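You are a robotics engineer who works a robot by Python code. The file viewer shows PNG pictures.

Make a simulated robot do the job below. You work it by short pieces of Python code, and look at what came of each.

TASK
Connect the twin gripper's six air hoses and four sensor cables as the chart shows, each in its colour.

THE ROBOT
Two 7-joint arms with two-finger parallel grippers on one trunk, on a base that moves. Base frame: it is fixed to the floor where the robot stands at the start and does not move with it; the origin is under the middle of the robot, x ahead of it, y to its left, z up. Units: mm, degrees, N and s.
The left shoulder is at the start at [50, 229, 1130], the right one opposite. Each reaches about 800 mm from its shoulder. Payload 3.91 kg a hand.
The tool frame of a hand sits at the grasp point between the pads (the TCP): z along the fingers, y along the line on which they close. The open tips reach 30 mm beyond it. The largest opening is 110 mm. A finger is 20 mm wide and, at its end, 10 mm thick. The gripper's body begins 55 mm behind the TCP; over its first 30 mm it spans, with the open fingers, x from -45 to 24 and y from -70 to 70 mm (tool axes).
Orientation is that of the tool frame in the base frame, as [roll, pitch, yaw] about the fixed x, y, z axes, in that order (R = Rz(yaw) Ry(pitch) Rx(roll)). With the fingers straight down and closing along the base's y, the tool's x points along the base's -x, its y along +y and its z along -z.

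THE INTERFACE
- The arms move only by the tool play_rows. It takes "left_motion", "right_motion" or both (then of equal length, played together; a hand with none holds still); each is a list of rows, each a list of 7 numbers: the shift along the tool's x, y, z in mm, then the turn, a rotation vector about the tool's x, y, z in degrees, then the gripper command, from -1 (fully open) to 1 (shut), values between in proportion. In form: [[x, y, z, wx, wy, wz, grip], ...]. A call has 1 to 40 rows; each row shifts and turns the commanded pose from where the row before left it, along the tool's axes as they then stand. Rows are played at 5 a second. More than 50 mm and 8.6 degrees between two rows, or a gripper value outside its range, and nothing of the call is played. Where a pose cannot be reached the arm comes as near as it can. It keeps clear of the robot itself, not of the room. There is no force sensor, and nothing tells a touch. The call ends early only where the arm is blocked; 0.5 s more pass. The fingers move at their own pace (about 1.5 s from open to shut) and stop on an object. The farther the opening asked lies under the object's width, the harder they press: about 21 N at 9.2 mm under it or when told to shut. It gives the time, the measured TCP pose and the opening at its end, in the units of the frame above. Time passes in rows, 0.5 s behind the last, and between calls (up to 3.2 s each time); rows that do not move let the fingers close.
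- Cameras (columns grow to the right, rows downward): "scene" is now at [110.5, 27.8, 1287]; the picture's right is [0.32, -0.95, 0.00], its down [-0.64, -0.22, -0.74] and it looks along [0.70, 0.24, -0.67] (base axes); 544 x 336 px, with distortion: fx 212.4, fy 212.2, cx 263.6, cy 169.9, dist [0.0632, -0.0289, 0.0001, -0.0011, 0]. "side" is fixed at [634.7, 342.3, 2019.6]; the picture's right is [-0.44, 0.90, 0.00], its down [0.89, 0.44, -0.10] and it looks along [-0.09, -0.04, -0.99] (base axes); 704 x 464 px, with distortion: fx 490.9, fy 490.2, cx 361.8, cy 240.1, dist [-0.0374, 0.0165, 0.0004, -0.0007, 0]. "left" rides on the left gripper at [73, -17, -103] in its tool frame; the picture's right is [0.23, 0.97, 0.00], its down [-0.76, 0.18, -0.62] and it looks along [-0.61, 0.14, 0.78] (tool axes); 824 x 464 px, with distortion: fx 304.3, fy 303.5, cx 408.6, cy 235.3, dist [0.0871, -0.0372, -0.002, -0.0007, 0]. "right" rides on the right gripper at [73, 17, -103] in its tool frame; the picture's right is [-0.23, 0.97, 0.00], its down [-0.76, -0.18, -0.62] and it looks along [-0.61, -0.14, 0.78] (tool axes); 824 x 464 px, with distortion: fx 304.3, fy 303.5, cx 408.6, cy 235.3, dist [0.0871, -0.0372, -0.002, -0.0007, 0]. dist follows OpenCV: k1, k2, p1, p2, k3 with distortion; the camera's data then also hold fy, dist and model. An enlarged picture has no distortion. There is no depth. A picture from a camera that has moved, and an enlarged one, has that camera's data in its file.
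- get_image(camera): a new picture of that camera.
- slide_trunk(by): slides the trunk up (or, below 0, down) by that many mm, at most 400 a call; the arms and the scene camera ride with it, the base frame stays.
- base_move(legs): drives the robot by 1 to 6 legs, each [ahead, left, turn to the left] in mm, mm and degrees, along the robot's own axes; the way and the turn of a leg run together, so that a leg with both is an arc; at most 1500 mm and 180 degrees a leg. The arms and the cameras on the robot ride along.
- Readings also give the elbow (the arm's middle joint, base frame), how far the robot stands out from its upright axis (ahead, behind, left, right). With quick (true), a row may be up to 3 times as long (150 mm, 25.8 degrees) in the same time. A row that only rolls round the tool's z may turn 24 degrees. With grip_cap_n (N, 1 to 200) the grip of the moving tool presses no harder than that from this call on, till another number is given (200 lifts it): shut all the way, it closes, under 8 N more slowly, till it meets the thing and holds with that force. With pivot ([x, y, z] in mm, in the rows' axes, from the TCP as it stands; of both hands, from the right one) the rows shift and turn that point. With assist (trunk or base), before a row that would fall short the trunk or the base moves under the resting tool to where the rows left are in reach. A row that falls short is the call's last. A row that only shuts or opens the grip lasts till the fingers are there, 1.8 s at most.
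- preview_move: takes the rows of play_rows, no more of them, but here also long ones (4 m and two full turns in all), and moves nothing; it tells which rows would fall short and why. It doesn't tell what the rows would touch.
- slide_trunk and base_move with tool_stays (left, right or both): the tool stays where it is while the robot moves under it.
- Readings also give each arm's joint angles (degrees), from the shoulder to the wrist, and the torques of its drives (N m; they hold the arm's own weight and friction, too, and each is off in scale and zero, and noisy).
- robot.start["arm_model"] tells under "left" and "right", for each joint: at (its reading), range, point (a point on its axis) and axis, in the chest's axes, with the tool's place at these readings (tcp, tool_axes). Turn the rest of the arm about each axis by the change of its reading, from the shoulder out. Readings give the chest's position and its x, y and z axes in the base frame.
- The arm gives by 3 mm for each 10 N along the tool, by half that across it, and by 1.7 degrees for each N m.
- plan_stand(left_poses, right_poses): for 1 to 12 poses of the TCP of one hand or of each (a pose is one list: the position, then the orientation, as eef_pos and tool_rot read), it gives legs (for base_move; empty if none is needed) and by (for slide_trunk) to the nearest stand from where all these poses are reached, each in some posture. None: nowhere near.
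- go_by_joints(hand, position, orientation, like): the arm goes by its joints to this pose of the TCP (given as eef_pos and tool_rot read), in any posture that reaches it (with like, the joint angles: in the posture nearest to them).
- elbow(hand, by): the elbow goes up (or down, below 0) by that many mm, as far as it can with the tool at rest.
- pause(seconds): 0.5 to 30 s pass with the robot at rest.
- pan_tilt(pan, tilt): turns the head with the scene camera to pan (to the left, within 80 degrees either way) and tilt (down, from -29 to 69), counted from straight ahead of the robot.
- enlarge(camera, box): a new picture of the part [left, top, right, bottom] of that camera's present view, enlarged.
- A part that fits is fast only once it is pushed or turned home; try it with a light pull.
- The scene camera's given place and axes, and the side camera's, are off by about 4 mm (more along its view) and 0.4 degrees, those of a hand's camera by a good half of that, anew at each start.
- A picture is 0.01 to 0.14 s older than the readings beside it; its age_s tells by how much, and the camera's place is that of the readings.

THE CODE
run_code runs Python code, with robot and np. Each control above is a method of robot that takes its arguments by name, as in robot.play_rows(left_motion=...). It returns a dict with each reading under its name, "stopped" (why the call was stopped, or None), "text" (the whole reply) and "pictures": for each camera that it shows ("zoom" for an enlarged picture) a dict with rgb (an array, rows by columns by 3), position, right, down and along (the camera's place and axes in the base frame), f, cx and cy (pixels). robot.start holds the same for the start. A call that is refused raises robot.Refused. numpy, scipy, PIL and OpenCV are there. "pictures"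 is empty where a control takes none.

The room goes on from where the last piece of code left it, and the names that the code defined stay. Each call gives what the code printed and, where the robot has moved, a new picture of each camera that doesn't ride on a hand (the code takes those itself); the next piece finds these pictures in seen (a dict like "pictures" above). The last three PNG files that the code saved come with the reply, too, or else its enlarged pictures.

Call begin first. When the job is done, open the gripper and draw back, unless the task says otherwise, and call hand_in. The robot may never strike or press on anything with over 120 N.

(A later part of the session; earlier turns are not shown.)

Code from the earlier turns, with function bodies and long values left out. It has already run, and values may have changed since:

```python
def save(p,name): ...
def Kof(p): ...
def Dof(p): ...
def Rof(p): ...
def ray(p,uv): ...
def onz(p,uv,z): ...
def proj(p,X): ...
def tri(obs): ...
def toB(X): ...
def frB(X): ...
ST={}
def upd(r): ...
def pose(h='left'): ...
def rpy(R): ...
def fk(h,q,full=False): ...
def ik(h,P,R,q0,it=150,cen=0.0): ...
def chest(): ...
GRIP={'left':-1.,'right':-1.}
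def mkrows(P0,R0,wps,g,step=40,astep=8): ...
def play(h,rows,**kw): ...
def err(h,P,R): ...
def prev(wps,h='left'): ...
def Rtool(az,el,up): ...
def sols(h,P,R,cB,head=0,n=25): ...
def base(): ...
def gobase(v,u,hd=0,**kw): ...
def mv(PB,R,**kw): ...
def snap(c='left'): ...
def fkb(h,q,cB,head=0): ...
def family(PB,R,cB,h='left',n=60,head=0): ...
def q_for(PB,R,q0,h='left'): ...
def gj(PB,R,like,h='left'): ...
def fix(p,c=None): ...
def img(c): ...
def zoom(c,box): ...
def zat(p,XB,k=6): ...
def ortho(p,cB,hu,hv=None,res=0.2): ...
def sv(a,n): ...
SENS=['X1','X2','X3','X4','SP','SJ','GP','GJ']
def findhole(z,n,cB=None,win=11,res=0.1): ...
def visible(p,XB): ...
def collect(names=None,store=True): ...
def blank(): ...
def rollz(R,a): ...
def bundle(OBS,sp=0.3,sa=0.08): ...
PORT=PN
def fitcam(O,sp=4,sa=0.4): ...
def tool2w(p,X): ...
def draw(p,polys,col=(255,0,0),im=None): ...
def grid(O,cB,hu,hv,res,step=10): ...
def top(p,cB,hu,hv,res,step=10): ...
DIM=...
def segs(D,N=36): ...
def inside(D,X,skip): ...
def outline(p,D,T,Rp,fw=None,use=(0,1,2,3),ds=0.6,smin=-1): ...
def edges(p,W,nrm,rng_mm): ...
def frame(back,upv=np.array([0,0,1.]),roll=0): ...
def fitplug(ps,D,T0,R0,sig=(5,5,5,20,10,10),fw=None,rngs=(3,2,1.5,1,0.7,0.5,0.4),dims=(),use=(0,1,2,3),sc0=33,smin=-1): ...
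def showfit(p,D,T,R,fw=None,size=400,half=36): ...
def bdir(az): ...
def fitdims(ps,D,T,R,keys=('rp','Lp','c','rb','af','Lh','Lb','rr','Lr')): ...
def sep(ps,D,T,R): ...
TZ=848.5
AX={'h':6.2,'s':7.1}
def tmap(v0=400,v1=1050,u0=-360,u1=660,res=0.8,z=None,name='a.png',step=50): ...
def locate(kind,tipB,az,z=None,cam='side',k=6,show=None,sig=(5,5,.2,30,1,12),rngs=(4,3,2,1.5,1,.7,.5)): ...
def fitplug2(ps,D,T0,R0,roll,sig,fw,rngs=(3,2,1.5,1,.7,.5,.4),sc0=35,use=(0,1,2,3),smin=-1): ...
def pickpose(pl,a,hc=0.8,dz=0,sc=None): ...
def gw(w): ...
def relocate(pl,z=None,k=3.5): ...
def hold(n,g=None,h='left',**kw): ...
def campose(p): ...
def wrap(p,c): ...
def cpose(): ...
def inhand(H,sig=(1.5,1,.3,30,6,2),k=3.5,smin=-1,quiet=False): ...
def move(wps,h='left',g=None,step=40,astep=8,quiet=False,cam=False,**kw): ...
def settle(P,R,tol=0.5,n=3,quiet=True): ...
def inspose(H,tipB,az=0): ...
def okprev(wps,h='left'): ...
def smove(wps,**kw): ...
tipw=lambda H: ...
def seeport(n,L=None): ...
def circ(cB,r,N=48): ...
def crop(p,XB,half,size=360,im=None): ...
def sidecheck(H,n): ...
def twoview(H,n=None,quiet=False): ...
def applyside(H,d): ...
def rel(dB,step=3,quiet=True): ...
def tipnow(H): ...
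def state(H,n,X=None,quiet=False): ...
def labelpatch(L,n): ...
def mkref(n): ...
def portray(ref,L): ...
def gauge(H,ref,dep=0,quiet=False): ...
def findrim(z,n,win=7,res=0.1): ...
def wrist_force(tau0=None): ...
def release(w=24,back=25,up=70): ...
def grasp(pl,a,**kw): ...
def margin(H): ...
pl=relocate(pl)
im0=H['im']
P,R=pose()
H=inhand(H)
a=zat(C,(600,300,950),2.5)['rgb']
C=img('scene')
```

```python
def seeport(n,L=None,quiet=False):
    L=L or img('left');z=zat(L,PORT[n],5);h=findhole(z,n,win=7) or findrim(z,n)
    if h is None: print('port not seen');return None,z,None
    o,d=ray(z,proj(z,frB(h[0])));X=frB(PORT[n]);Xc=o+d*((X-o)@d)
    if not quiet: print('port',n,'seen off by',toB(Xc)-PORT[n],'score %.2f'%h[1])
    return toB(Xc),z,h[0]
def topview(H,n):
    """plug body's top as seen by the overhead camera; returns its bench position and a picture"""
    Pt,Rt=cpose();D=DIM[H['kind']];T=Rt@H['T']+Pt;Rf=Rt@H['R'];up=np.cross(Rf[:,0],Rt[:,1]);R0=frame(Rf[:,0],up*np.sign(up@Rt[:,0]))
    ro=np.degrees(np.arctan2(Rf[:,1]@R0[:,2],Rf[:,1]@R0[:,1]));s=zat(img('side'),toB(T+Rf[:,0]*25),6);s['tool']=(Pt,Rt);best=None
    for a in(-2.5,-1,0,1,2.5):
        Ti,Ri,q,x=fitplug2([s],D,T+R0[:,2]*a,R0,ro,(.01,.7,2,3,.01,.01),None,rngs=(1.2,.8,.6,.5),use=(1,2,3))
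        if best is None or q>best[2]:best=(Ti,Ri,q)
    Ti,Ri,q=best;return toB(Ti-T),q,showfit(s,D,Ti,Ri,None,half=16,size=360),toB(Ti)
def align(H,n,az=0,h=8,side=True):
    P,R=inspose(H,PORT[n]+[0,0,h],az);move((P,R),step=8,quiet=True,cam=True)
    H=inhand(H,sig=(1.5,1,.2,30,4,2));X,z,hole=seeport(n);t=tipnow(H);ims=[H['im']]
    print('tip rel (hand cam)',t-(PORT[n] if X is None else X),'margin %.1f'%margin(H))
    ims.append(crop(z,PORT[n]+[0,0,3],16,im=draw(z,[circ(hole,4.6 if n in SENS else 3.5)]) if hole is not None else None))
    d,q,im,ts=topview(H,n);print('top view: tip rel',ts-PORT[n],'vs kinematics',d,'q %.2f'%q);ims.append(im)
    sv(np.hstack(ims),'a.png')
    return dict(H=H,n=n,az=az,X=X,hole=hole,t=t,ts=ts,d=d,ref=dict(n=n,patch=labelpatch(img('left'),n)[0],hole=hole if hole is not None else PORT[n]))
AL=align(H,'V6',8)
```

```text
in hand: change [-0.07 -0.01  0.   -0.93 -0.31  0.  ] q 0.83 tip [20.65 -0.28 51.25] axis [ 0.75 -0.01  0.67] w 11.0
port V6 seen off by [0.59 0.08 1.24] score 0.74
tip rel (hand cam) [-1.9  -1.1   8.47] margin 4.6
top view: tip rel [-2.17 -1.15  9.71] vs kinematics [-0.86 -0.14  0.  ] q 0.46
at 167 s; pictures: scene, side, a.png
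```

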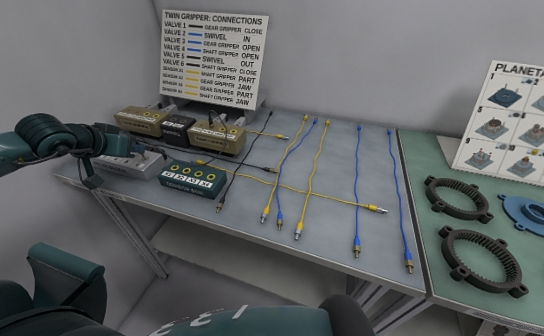

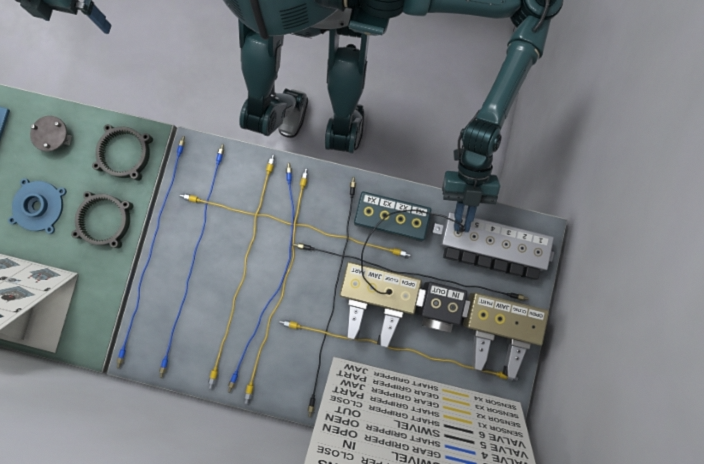

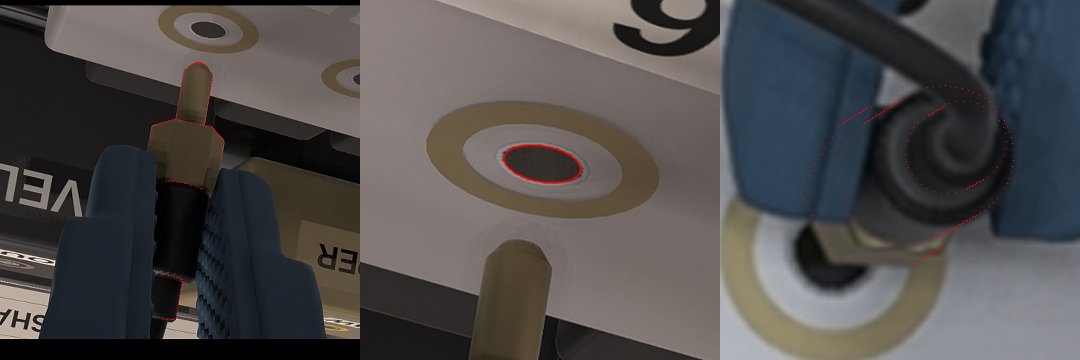

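```python
def insert(AL,wv=0.6,maxover=17,dv=None):
    H,n,ref=AL['H'],AL['n'],AL['ref'];X=AL['X'] if AL['X'] is not None else PORT[n];Lp=DIM[H['kind']]['Lp']
    e=AL['t']-X;f=np.array([np.cos(np.radians(AL['az'])),np.sin(np.radians(AL['az'])),0])
    k=wv*((AL['ts']-PORT[n]-e)@f) if dv is None else dv
    e=e+f*k
    Pt,Rt=cpose();r=Pt+Rt@H['T']-img('left')['position'];r/=np.linalg.norm(r);H=dict(H,T=H['T']+Rt.T@r*k/(toB(r)@f))
    rel([-e[0],-e[1],-(e[2]-4)],step=3);H,s,lat=gauge(H,ref);log=[]
    if abs(lat).max()>0.5: rel([lat[0],lat[1],0]);H,s,lat=gauge(H,ref)
    cmd=s;s0=s;H2=H;ims=[]
    while True:
        dz=4 if cmd<7 else 3
        rel([0,0,-dz],step=2);cmd+=dz;H2,s,lat=gauge(H,ref,max(0,min(cmd,s+dz)),quiet=True);log.append((round(cmd,1),round(s,1),round(H2['x'][0],1),round(H2['x'][4],1)));ims.append(H2['im'])
        if s>Lp-0.9: ok=True;break
        if abs(H2['x'][0])>2.5 or abs(H2['x'][4])>6 or (s<4 and cmd-s>6) or cmd-s>maxover: ok=False;break
    print('cmd,depth,slip,pitch',[tuple(map(float,l)) for l in log],'tau',ST['left_joint torques'])
    AL.update(H=H,cmd=cmd,s=s)
    if ok:
        rel([0,0,-1.5],step=2);cmd+=1.5
        rel([0,0,cmd-s+3],step=3);H2,s2,lat=gauge(H,ref,s);print('pull tau',ST['left_joint torques']);ok=s2>Lp-1.0;ims.append(H2['im'])
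        rel([0,0,-3.5],step=3)
    sv(np.hstack(ims[-3:]),'a.png');print('SEATED' if ok else 'NOT SEATED',n);return ok
DONE=['SC']
if insert(AL): release();DONE.append('V6')
```

```text
depth -3.5 hole-axis [-0.12  0.45  0.  ] match 0.97 tilt [-0.19 -0.15] slip [ 0.   -0.02 -0.28 -0.12] q 0.82 w 11.0
cmd,depth,slip,pitch [(0.5, 0.3, 0.0, 0.5), (4.5, 1.5, 0.1, 1.0), (8.5, 4.9, 0.1, 1.4), (11.5, 7.9, 0.1, 1.5), (14.5, 8.8, 0.1, 1.5), (17.5, 9.6, 0.2, 1.2), (20.5, 14.1, 0.1, 0.4)] tau [-0.38, -4.16, 3.31, 0.18, 0.24, 0.17, -0.02]
depth 13.8 hole-axis [ 0.07 -0.26  0.  ] match 0.93 tilt [-0.11  0.54] slip [0.25 0.67 0.06 0.65] q 0.73 w 11.2
pull tau [5.06, -5.18, 10.09, 0.98, -0.55, -1.38, -0.06]
SEATED V6
at 178 s; pictures: scene, side, a.png
```

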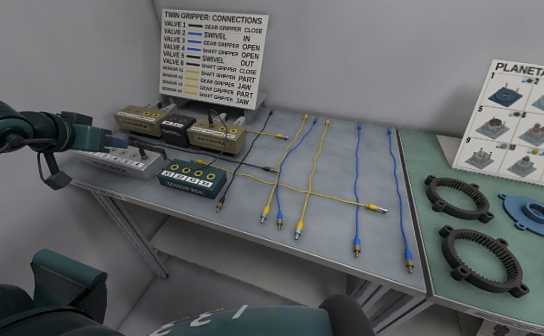

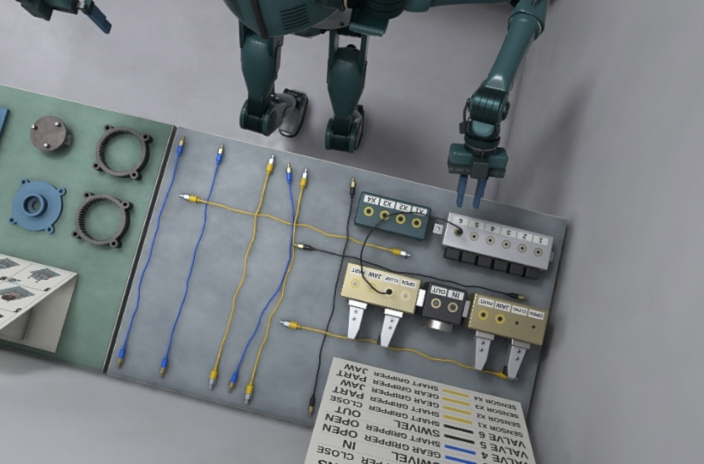

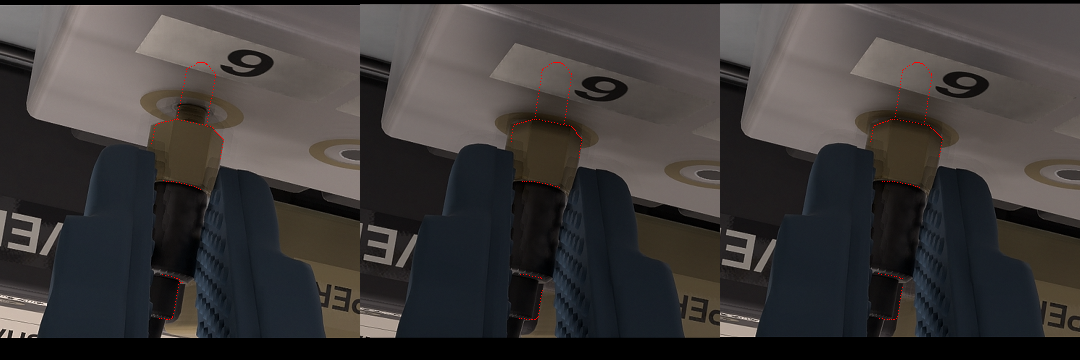

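```python
smove([(frB((430,330,1060)),Rtool(10,60,False)),(frB((470,60,1000)),Rtool(20,65,False))])
L=img('left');save(zat(L,(582,0,852),5),'a.png');save(zat(L,(605,130,852),3),'b.png')
C=img('scene');save(zat(C,(600,280,930),3),'c.png')
```

```text
left at B [ 469.    59.9 1000.7] err 1.3 0.2 w 24.1 q [ 104.   50.  -94.  131. -103.   94.  -80.] elb [ 323.  326. 1170.]
at 180 s; pictures: scene, side, a.png, b.png, c.png
```

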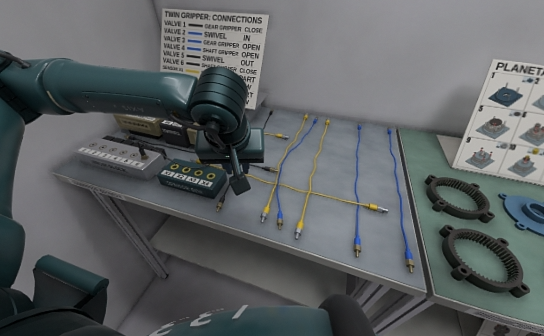

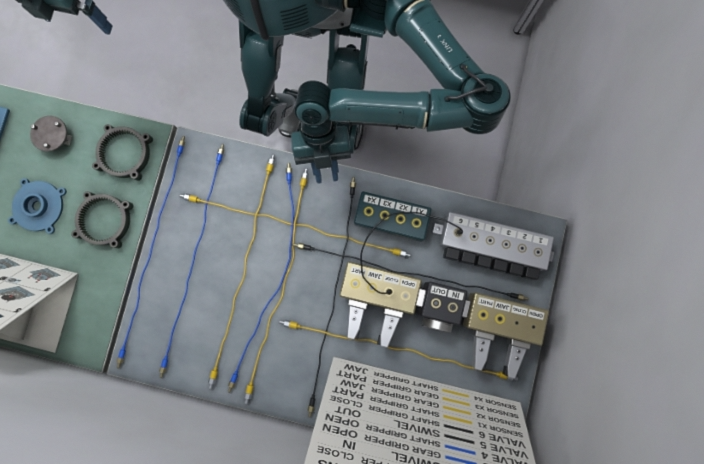

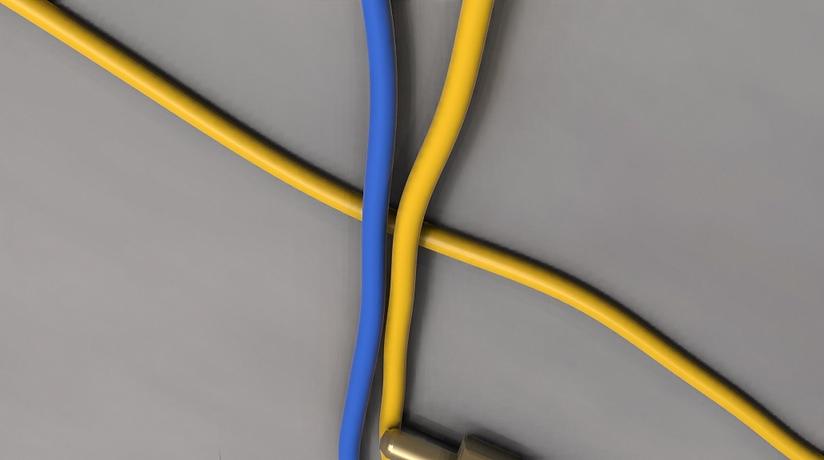

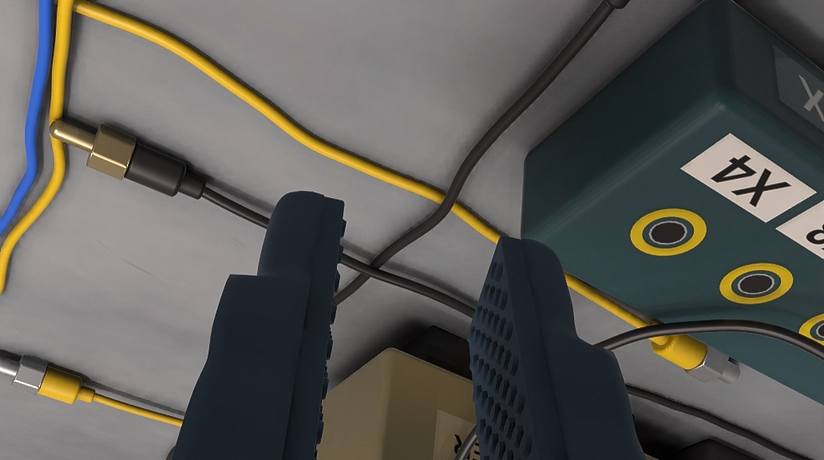

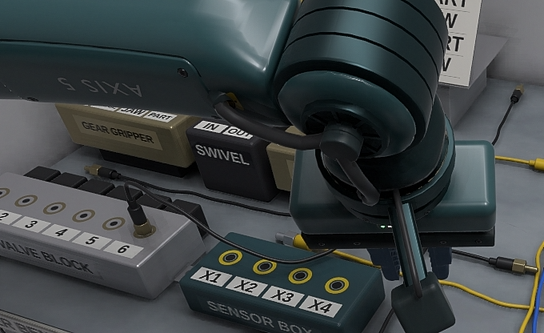

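```python
smove((frB((430,20,1080)),Rtool(-60,85,True)))
pl=locate('h',(629,7),-90);im_=pl['im']
P,R=pickpose(pl,60,dz=20,sc=36.5)
smove([(P+[0,0,80],R),(P,R)],g=gw(28))
pl=relocate(pl);sv(np.hstack([im_,pl['im']]),'a.png')
C=img('scene');save(zat(C,(630,100,930),3),'b.png')
```

```text
left at B [ 432.1   18.3 1080.8] err 2.8 0.2 w 24.1 q [110.  46. -84. 118. -69.  97.  15.] elb [ 330.  310. 1207.]
plug tip [629.48   7.38 854.68] az -88.9 pitch -0.0 q 0.74
left at B [627.   52.4 896.8] err 3.8 0.4 w 28.0 q [ 78.  41. -81.  73. -73.  73. -62.] elb [ 362.  288. 1076.]
plug tip [629.84   7.77 854.66] az -88.4 pitch -0.1 q 0.80
at 186 s; pictures: scene, side, a.png, b.png
```

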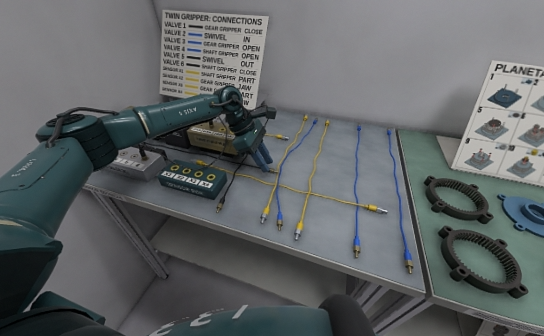

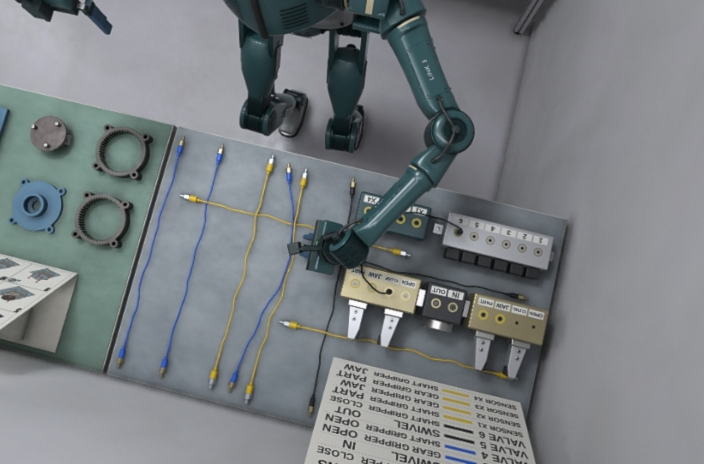

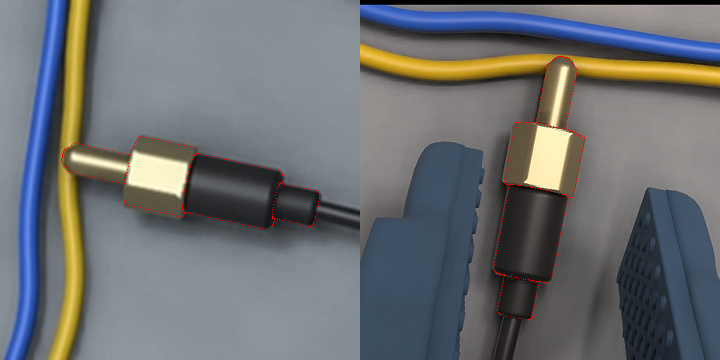

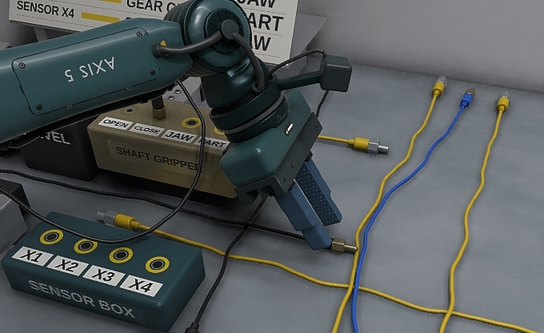

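```python
H=grasp(pl,60,sc=36,hc=0.3)
P,R=pose();move([(P+[0,0,35],R),(frB((625,-60,930)),R)],step=12)
gobase(60,-220,0)
P,R=pose();smove([(frB((600,-260,990)),R)],step=12)
tmap(420,860,-330,420,0.9,name='b.png')
```

```text
plug tip [630.12   8.03 854.62] az -88.6 pitch -0.0 q 0.75
down [ 0.09 -0.41  1.86] [ 0.75 -0.03  1.47]
plug tip [629.65   7.56 854.63] az -88.8 pitch -0.1 q 0.74
width 11.7 in hand tip [26.52  0.06 46.9 ] axis [0.86 0.   0.5 ] corner margin 3.9
left at B [626.3 -60.8 929.8] err 1.6 0.1 w 11.7 q [ 83.  28. -84.  73. -75.  70. -48.] elb [ 396.  230. 1091.]
base [  63.21 -220.76    0.1 ] hand [ 621.83 -150.18  930.6 ]
left at B [ 600.5 -260.7  990.6] err 1.1 0.1 w 11.7 q [ 90.  15. -83.  71. -76.  71. -34.] elb [ 418.   70. 1122.]
at 197 s; pictures: scene, side, b.png
```

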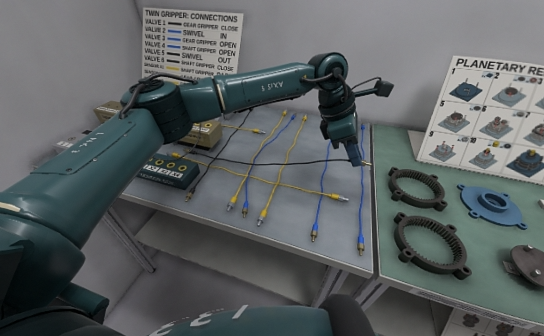

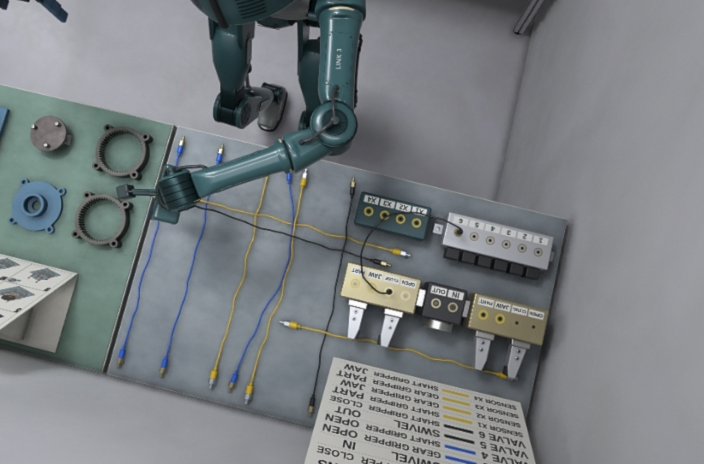

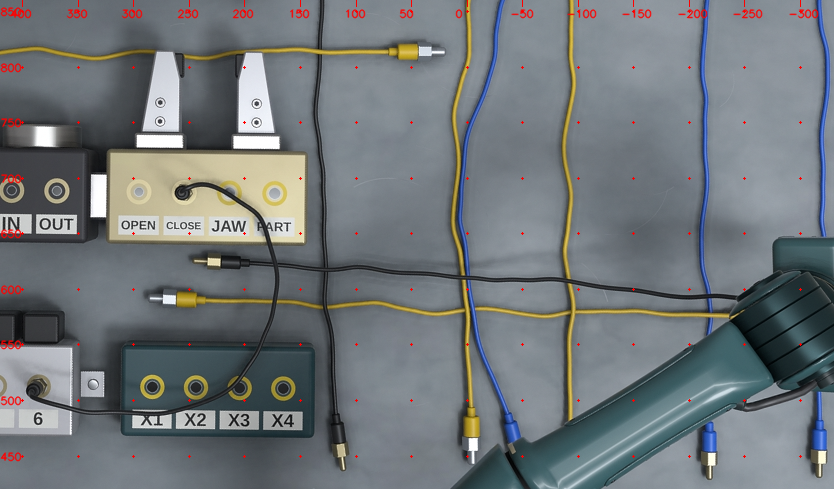

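```python
upd(robot.slide_trunk(by=140))
P,R=pose();R2=Rtool(-80,40,True)
smove([(frB((600,-250,1230)),R2),(frB((610,-170,1340)),R2),(frB((610,-120,1450)),R2)],step=12)
upd(robot.pause(seconds=2));blank()
```

```text
left at B [ 608.4 -118.6 1451.8] err 2.7 0.4 w 11.7 q [112.  24. -63.  52. -60.  92. -35.] elb [ 376.  122. 1379.]
at 208 s; pictures: scene, side, z.png
```

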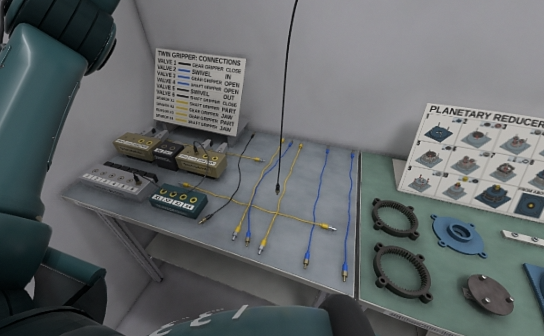

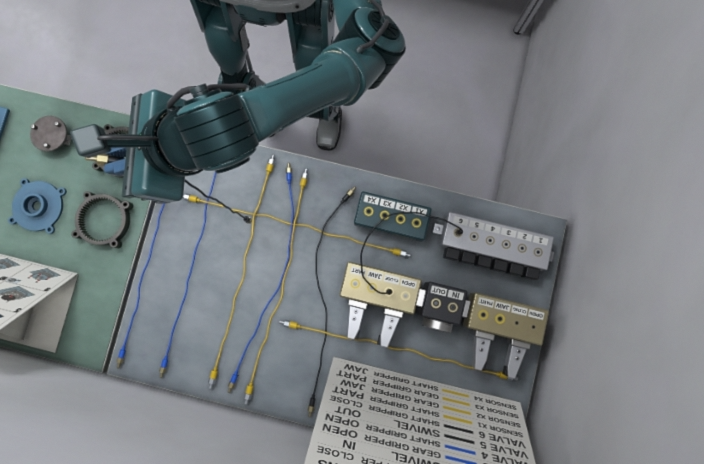

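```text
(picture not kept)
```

```python
S=img('side');C=img('scene');X,e=tri([(S,(248,220)),(C,(277,194))]);print(toB(X),e)
tmap(400,1050,-250,330,0.8,name='b.png')
```

```text
[600.57 -91.02 917.37] [3.9765231411818047, 3.9765231411817976]
at 208 s; pictures: b.png
```

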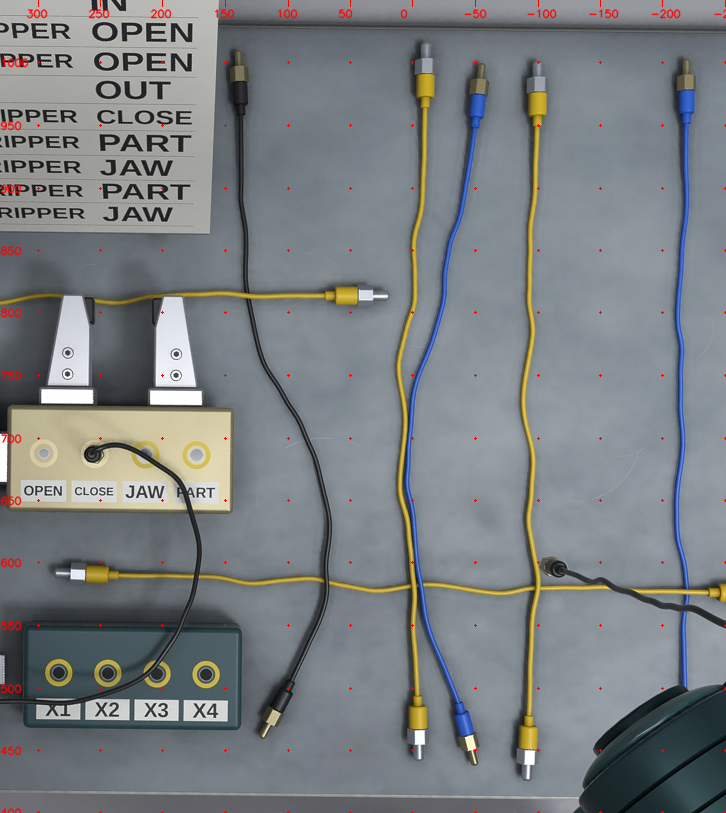

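```python
R2=Rtool(-45,35,True)
smove([(frB((690,-175,1440)),R2),(frB((712,-182,1400)),R2)],step=10)
upd(robot.pause(seconds=2.5))
smove([(frB((705,-175,1365)),R2),(frB((660,-140,1310)),Rtool(-60,45,True)),(frB((560,-40,1170)),Rtool(-110,60,True))],step=12)
upd(robot.slide_trunk(by=-100,tool_stays='left'))
def putpose(H,tipB,az):
    d=-H['R'][:,0];a=np.degrees(np.arctan2(d[0],d[2]));R=Rtool(az,a,True);return frB(tipB)-R@H['T'],R
P,R=putpose(H,(445,50,TZ+6.2+40),-165);smove([(P+[0,0,80],R),(P,R)],step=15)
tmap(400,800,-250,200,0.7,name='b.png')
```

```text
left at B [ 711.9 -180.6 1397.7] err 2.7 0.3 w 11.3 q [111.  19. -77.  58. -81.  62.  -3.] elb [ 391.   97. 1372.]
left at B [ 560.5  -39.9 1169.1] err 1.0 0.5 w 11.3 q [ 88.  44. -75.  82. -65.  93. -68.] elb [ 349.  207. 1265.]
left at B [488.1  61.6 920.8] err 2.2 0.3 w 11.3 q [  83.   50.  -94.   83.  -71.  100. -131.] elb [ 324.  235. 1135.]
at 228 s; pictures: scene, side, b.png
```

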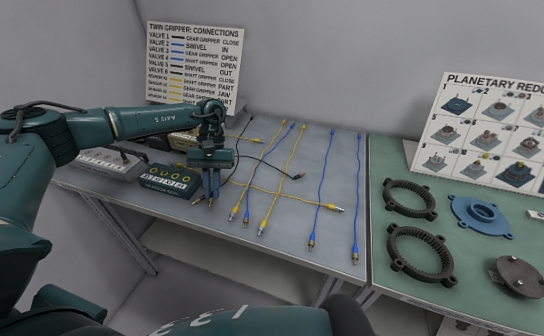

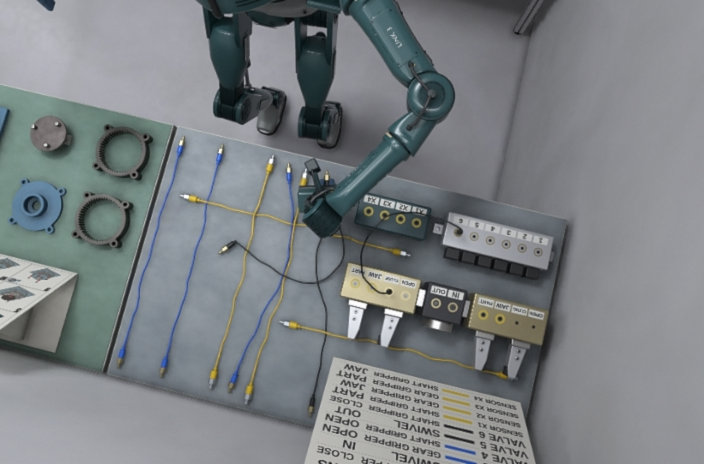

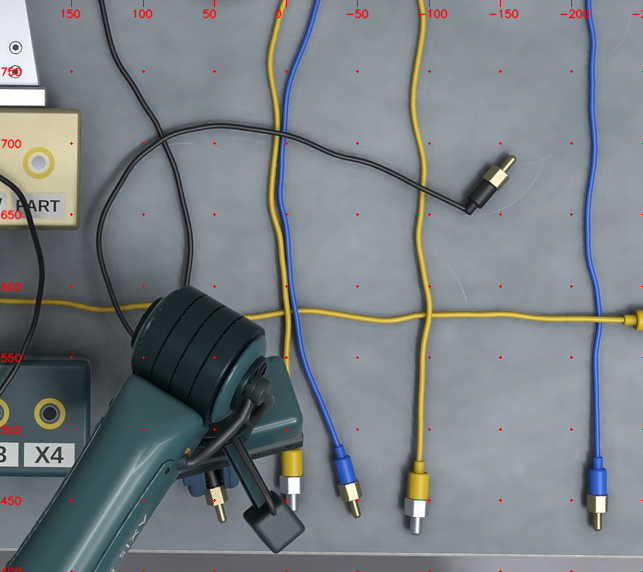

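```python
P,R=putpose(H,(445,50,TZ+6.2+1.5),-165);move((P,R),step=8,cam=True)
hold(1,g=gw(26));hold(1);move((P+[0,0,90],R),step=15,quiet=True)
smove((frB((470,-120,1080)),Rtool(-80,70,True)))
pl=locate('h',(691,-160),-38);im_=pl['im']
tmap(400,800,-250,200,0.7,name='b.png')
P,R=pickpose(pl,38,dz=20,sc=36)
smove([(P+[0,0,80],R),(P,R)],g=gw(28))
pl=relocate(pl);sv(np.hstack([im_,pl['im']]),'a.png')
```

```text
left at B [491.1  61.6 884.6] err 1.8 0.3 w 11.3 q [  79.   48.  -94.   80.  -73.   97. -134.] elb [ 331.  227. 1122.]
left at B [ 470.2 -119.4 1078.5] err 1.6 0.7 w 26.2 q [107.  45. -91. 114. -71.  75. -11.] elb [ 336.  214. 1227.]
plug tip [ 691.06 -159.58  854.53] az -40.7 pitch -0.3 q 0.77
left at B [ 651.9 -127.5  895.8] err 1.6 0.5 w 27.9 q [  74.   39.  -96.   91. -126.   25.   29.] elb [ 352.  191. 1097.]
plug tip [ 694.18 -158.9   854.85] az -40.1 pitch 0.2 q 0.75
at 237 s; pictures: scene, side, b.png, a.png
```

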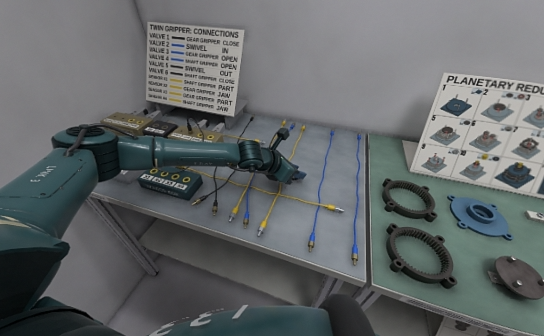

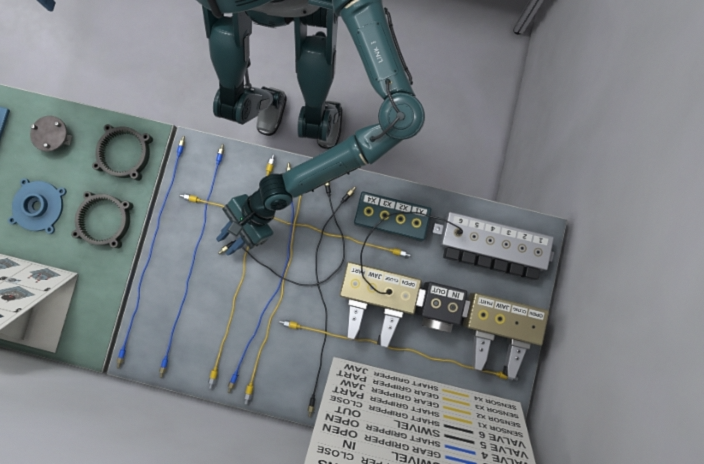

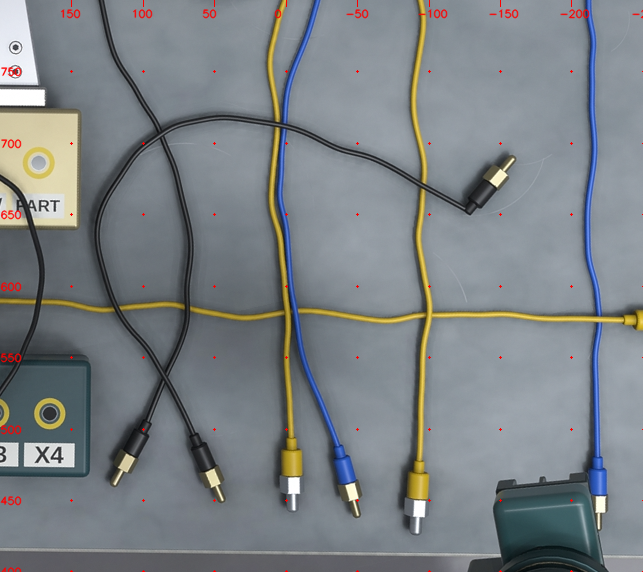

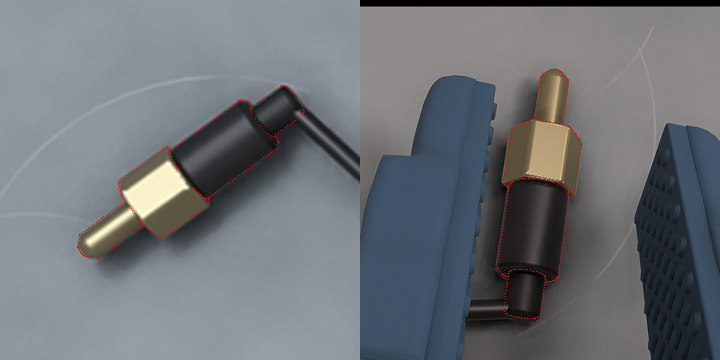

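```python
H=grasp(pl,38,sc=35.5,hc=0.0);im0=H['im']
P,R=pose();move((P+[0,0,60],R),step=12)
H=inhand(H);sv(np.hstack([im0,H['im']]),'a.png')
wps=[(frB((620,-80,1050)),Rtool(-60,70,True)),(frB((600,0,1100)),Rtool(60,85,False)),inspose(H,(620,130,1080),10)]
smove(wps,step=20)
C=img('scene');save(zat(C,(600,100,950),2),'b.png')
```

```text
plug tip [ 693.83 -158.13  855.03] az -40.1 pitch 0.3 q 0.78
down [-0.44 -0.95  1.3 ] [-1.39 -0.65  1.08]
plug tip [ 692.11 -160.01  855.03] az -40.6 pitch 0.3 q 0.80
width 11.2 in hand tip [15.05  0.13 54.83] axis [0.61 0.01 0.79] corner margin 4.6
left at B [ 654.4 -124.5  931.3] err 6.3 0.3 w 11.2 q [  79.   41.  -96.   94. -124.   29.   31.] elb [ 356.  196. 1118.]
in hand: change [ 0.02  0.13 -0.   -1.44  0.71  0.32] q 0.84 tip [15.37  0.06 54.54] axis [0.62 0.   0.78] w 11.2
left at B [ 598.5  124.7 1134.7] err 2.9 0.2 w 11.2 q [ 115.   65. -100.  106. -106.   76. -128.] elb [ 248.  284. 1228.]
at 247 s; pictures: scene, side, a.png, b.png
```

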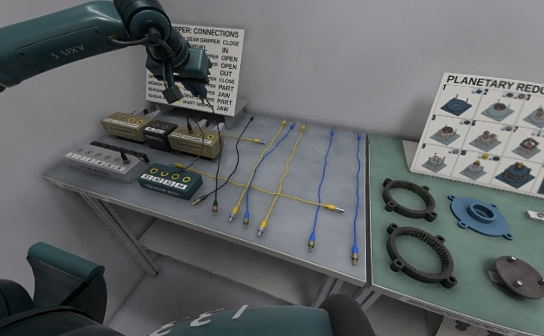

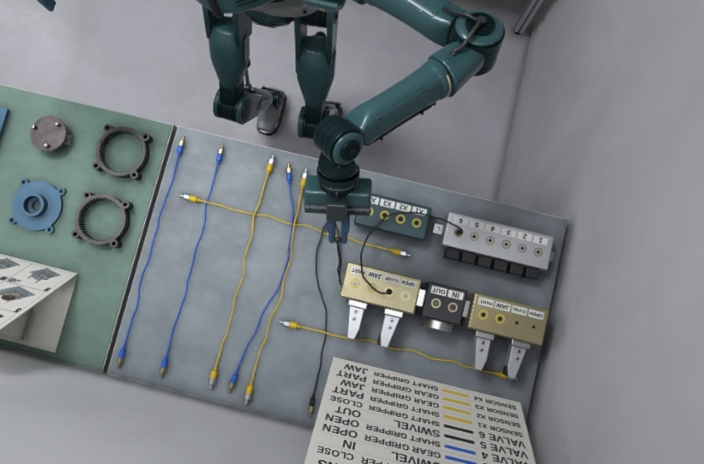

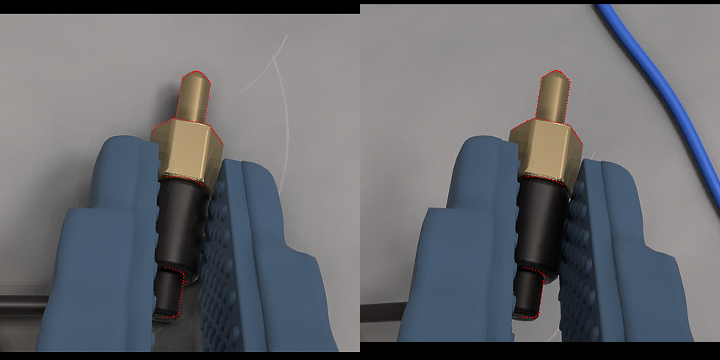

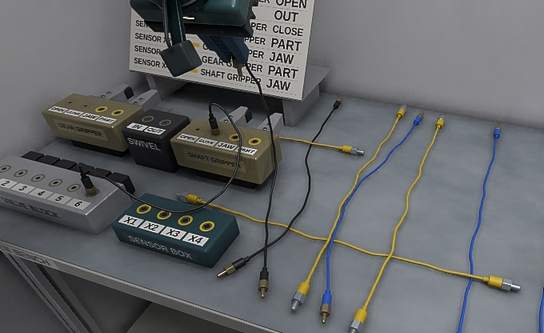

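```python
gobase(60,-70,0)
smove([inspose(H,(650,345,1020),5),inspose(H,PORT['OUT']+[0,0,30],5)],step=15)
C=img('scene');save(zat(C,(600,220,950),2.5),'b.png')
AL=align(H,'OUT',5)
```

```text
base [ 58.24 -73.57  -0.2 ] hand [ 595.1   272.71 1134.8 ]
left at B [ 666.8  355.8 1012. ] err 1.3 0.2 w 11.2 q [  98.   64. -103.   85. -106.   51. -147.] elb [ 263.  430. 1185.]
in hand: change [-0.39  0.07 -0.   -0.43  0.26  0.12] q 0.86 tip [15.74  0.06 54.75] axis [ 0.63 -0.    0.78] w 11.2
port OUT seen off by [0.31 0.37 0.57] score 0.88
tip rel (hand cam) [ 0.37 -0.09  7.74] margin 4.6
top view: tip rel [0.53 0.32 8.31] vs kinematics [-0.15  0.04  0.  ] q 0.36
at 253 s; pictures: scene, side, b.png, a.png
```

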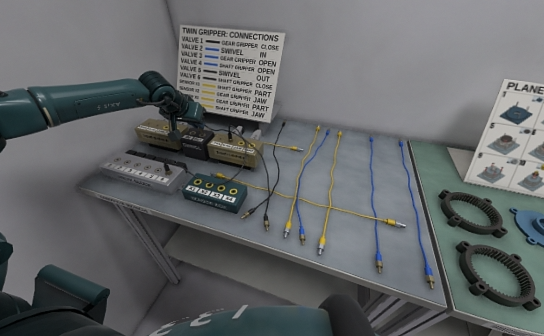

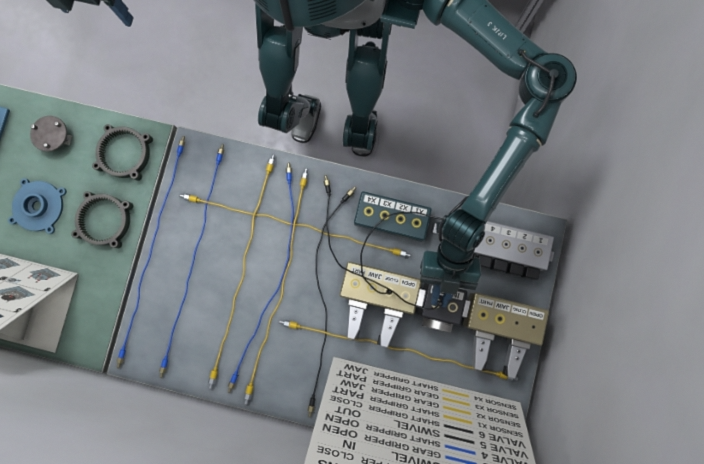

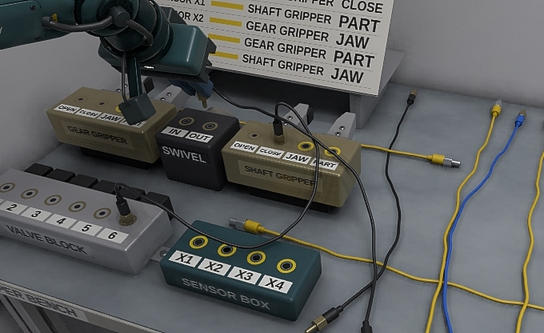

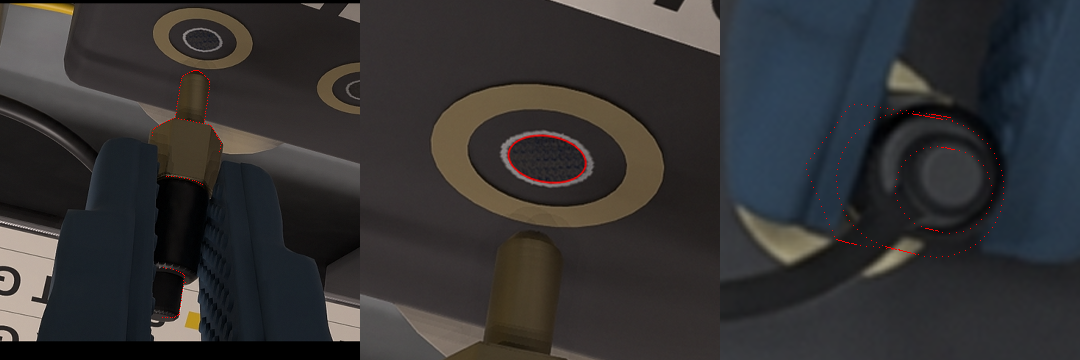

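```python
if insert(AL): release();DONE.append('OUT')
tmap(400,800,-100,450,0.7,name='b.png')
```

```text
depth -4.6 hole-axis [ 0.   -0.02  0.  ] match 0.98 tilt [0.19 0.22] slip [ 0.01  0.   -0.    0.01] q 0.82 w 11.2
cmd,depth,slip,pitch [(-0.6, -0.2, -0.0, 0.3), (3.4, 2.8, 0.0, 0.2), (7.4, 4.8, 0.4, 1.2), (10.4, 8.1, 0.4, 1.3), (13.4, 8.7, 0.4, 1.3), (16.4, 9.5, 0.4, 1.3), (19.4, 10.6, 0.4, 1.3), (22.4, 14.0, 0.6, 0.1)] tau [4.3, -0.1, 2.6, 0.16, 0.37, 0.4, 0.01]
depth 14.1 hole-axis [ 0.1  -0.49 -0.  ] match 0.94 tilt [ 0.51 -0.23] slip [ 0.61  0.06  0.2  -0.45] q 0.83 w 11.2
pull tau [13.22, 0.35, 8.54, -1.22, -0.34, -0.32, -0.09]
SEATED OUT
at 266 s; pictures: scene, side, a.png, b.png
```

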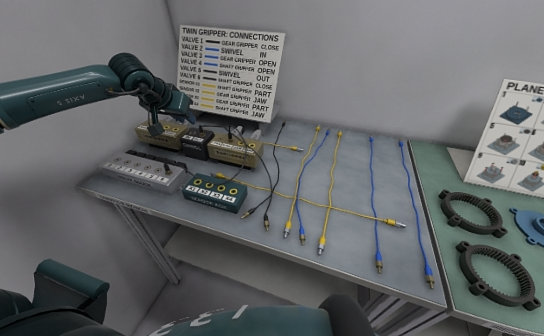

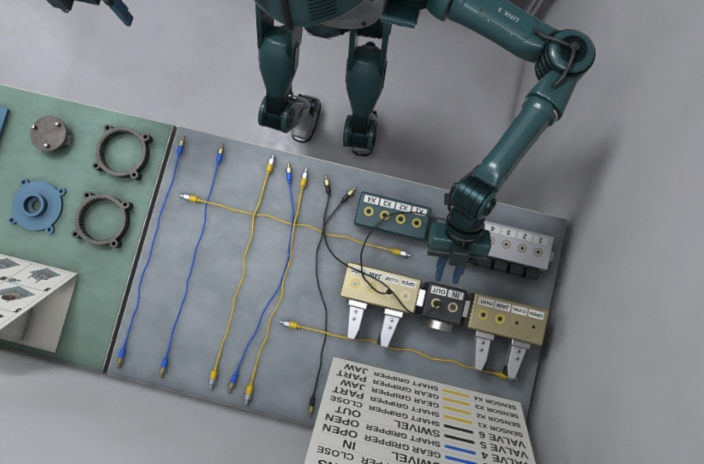

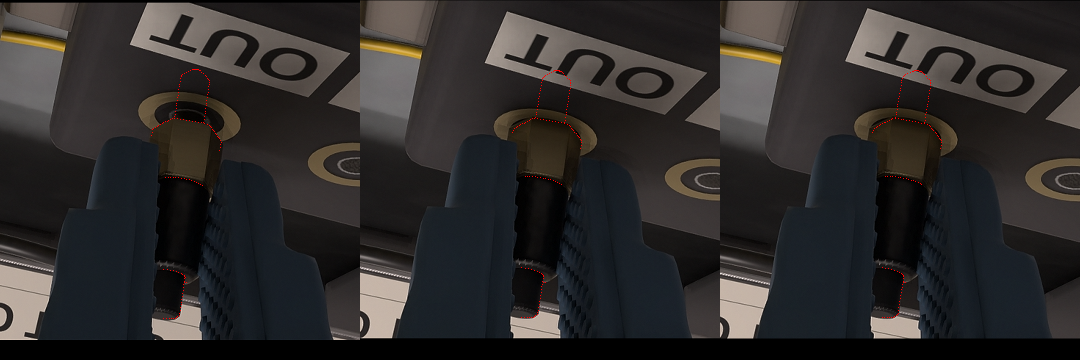

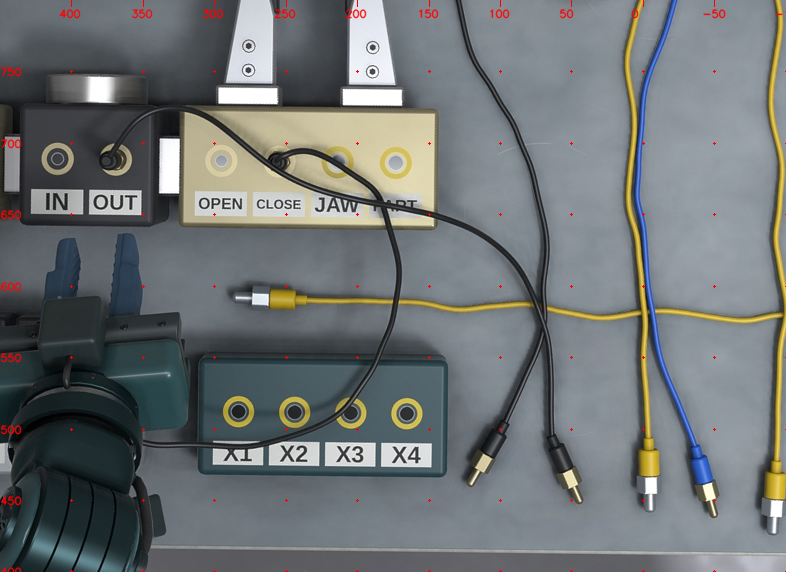

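```python
smove([(frB((520,280,1100)),Rtool(0,70,False)),(frB((440,130,1090)),Rtool(10,85,False))])
gobase(70,-180,0)
pl=locate('h',(449,46),-158);im_=pl['im']
P,R=pickpose(pl,52,dz=20,sc=35.5)
smove([(P+[0,0,100],R),(P,R)],g=gw(28))
pl=relocate(pl);sv(np.hstack([im_,pl['im']]),'a.png')
```

```text
left at B [ 440.2  128.5 1087. ] err 3.4 0.7 w 23.9 q [ 115.   53.  -98.  121.  -76.   92. -102.] elb [ 297.  395. 1254.]
base [  69.57 -176.03    0.2 ] hand [ 453.21   21.11 1087.2 ]
plug tip [448.17  43.89 854.58] az -156.2 pitch -0.2 q 0.73
left at B [489.7  65.6 898.8] err 2.6 0.3 w 28.0 q [  87.   45. -107.   79.  -57.   93. -127.] elb [ 353.  256. 1151.]
plug tip [448.6   43.34 854.81] az -156.5 pitch 0.2 q 0.72
at 272 s; pictures: scene, side, a.png
```

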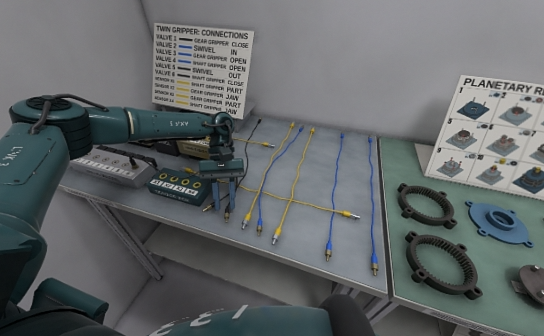

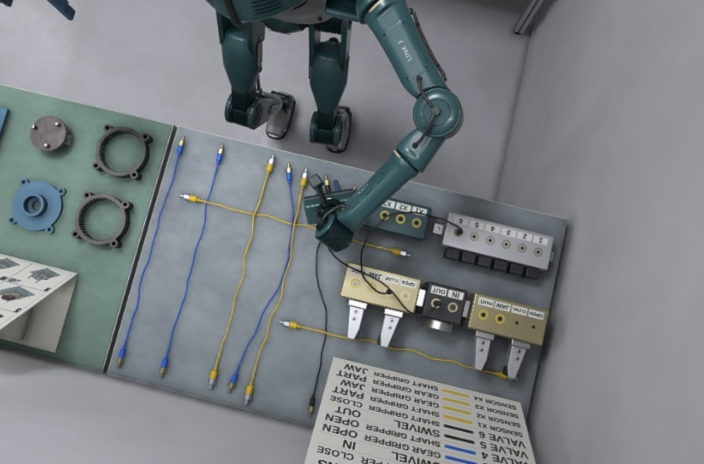

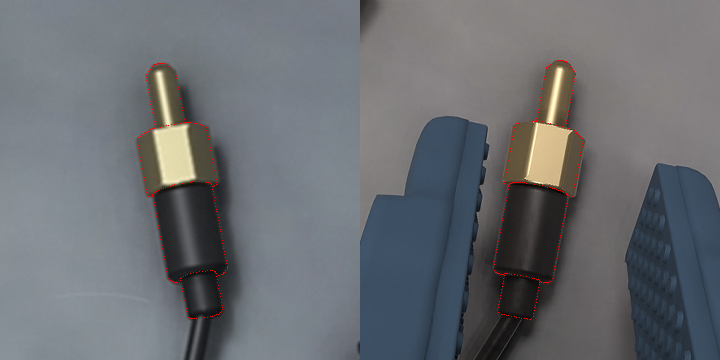

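```python
H=grasp(pl,52,sc=35.5,hc=0.0);im0=H['im']
P,R=pose();move([(P+[0,0,40],R),(frB((520,110,1050)),R)],step=15)
H=inhand(H);sv(np.hstack([im0,H['im']]),'a.png')
smove([(frB((540,200,1180)),Rtool(10,90,False)),inspose(H,(540,320,1200),15)],step=20)
gobase(40,-90,0)
smove([inspose(H,(480,440,1080),10),inspose(H,PORT['V5']+[0,0,45],8)],step=15)
C=img('scene');save(zat(C,(600,300,950),2.5),'b.png')
```

```text
plug tip [447.4   44.74 854.92] az -156.5 pitch 0.2 q 0.76
down [ 0.63 -0.96  1.44] [-0.92 -1.28  1.09]
plug tip [448.01  42.84 854.83] az -157.6 pitch 0.0 q 0.80
width 11.1 in hand tip [23.12  0.25 48.74] axis [0.79 0.01 0.61] corner margin 5.4
left at B [ 520.8  111.4 1048.8] err 2.0 0.4 w 11.1 q [  99.   46. -101.   72.  -53.  113. -126.] elb [ 345.  265. 1207.]
in hand: change [ 0.13  0.06 -0.02  6.26 -5.52 -0.33] q 0.66 tip [20.82  0.51 51.24] axis [0.73 0.02 0.68] w 11.1
left at B [ 517.7  315.5 1248.9] err 1.7 0.2 w 10.9 q [ 132.   85.  -94.  104. -102.   86. -149.] elb [ 153.  356. 1196.]
base [ 44.85 -92.81   0.  ] hand [ 487.75  398.89 1249.1 ]
left at B [496.4 416.1 986.9] err 2.8 0.2 w 10.9 q [ 114.  100. -120.  112. -118.   42. -148.] elb [  62.  447. 1144.]
at 287 s; pictures: scene, side, a.png, b.png
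```

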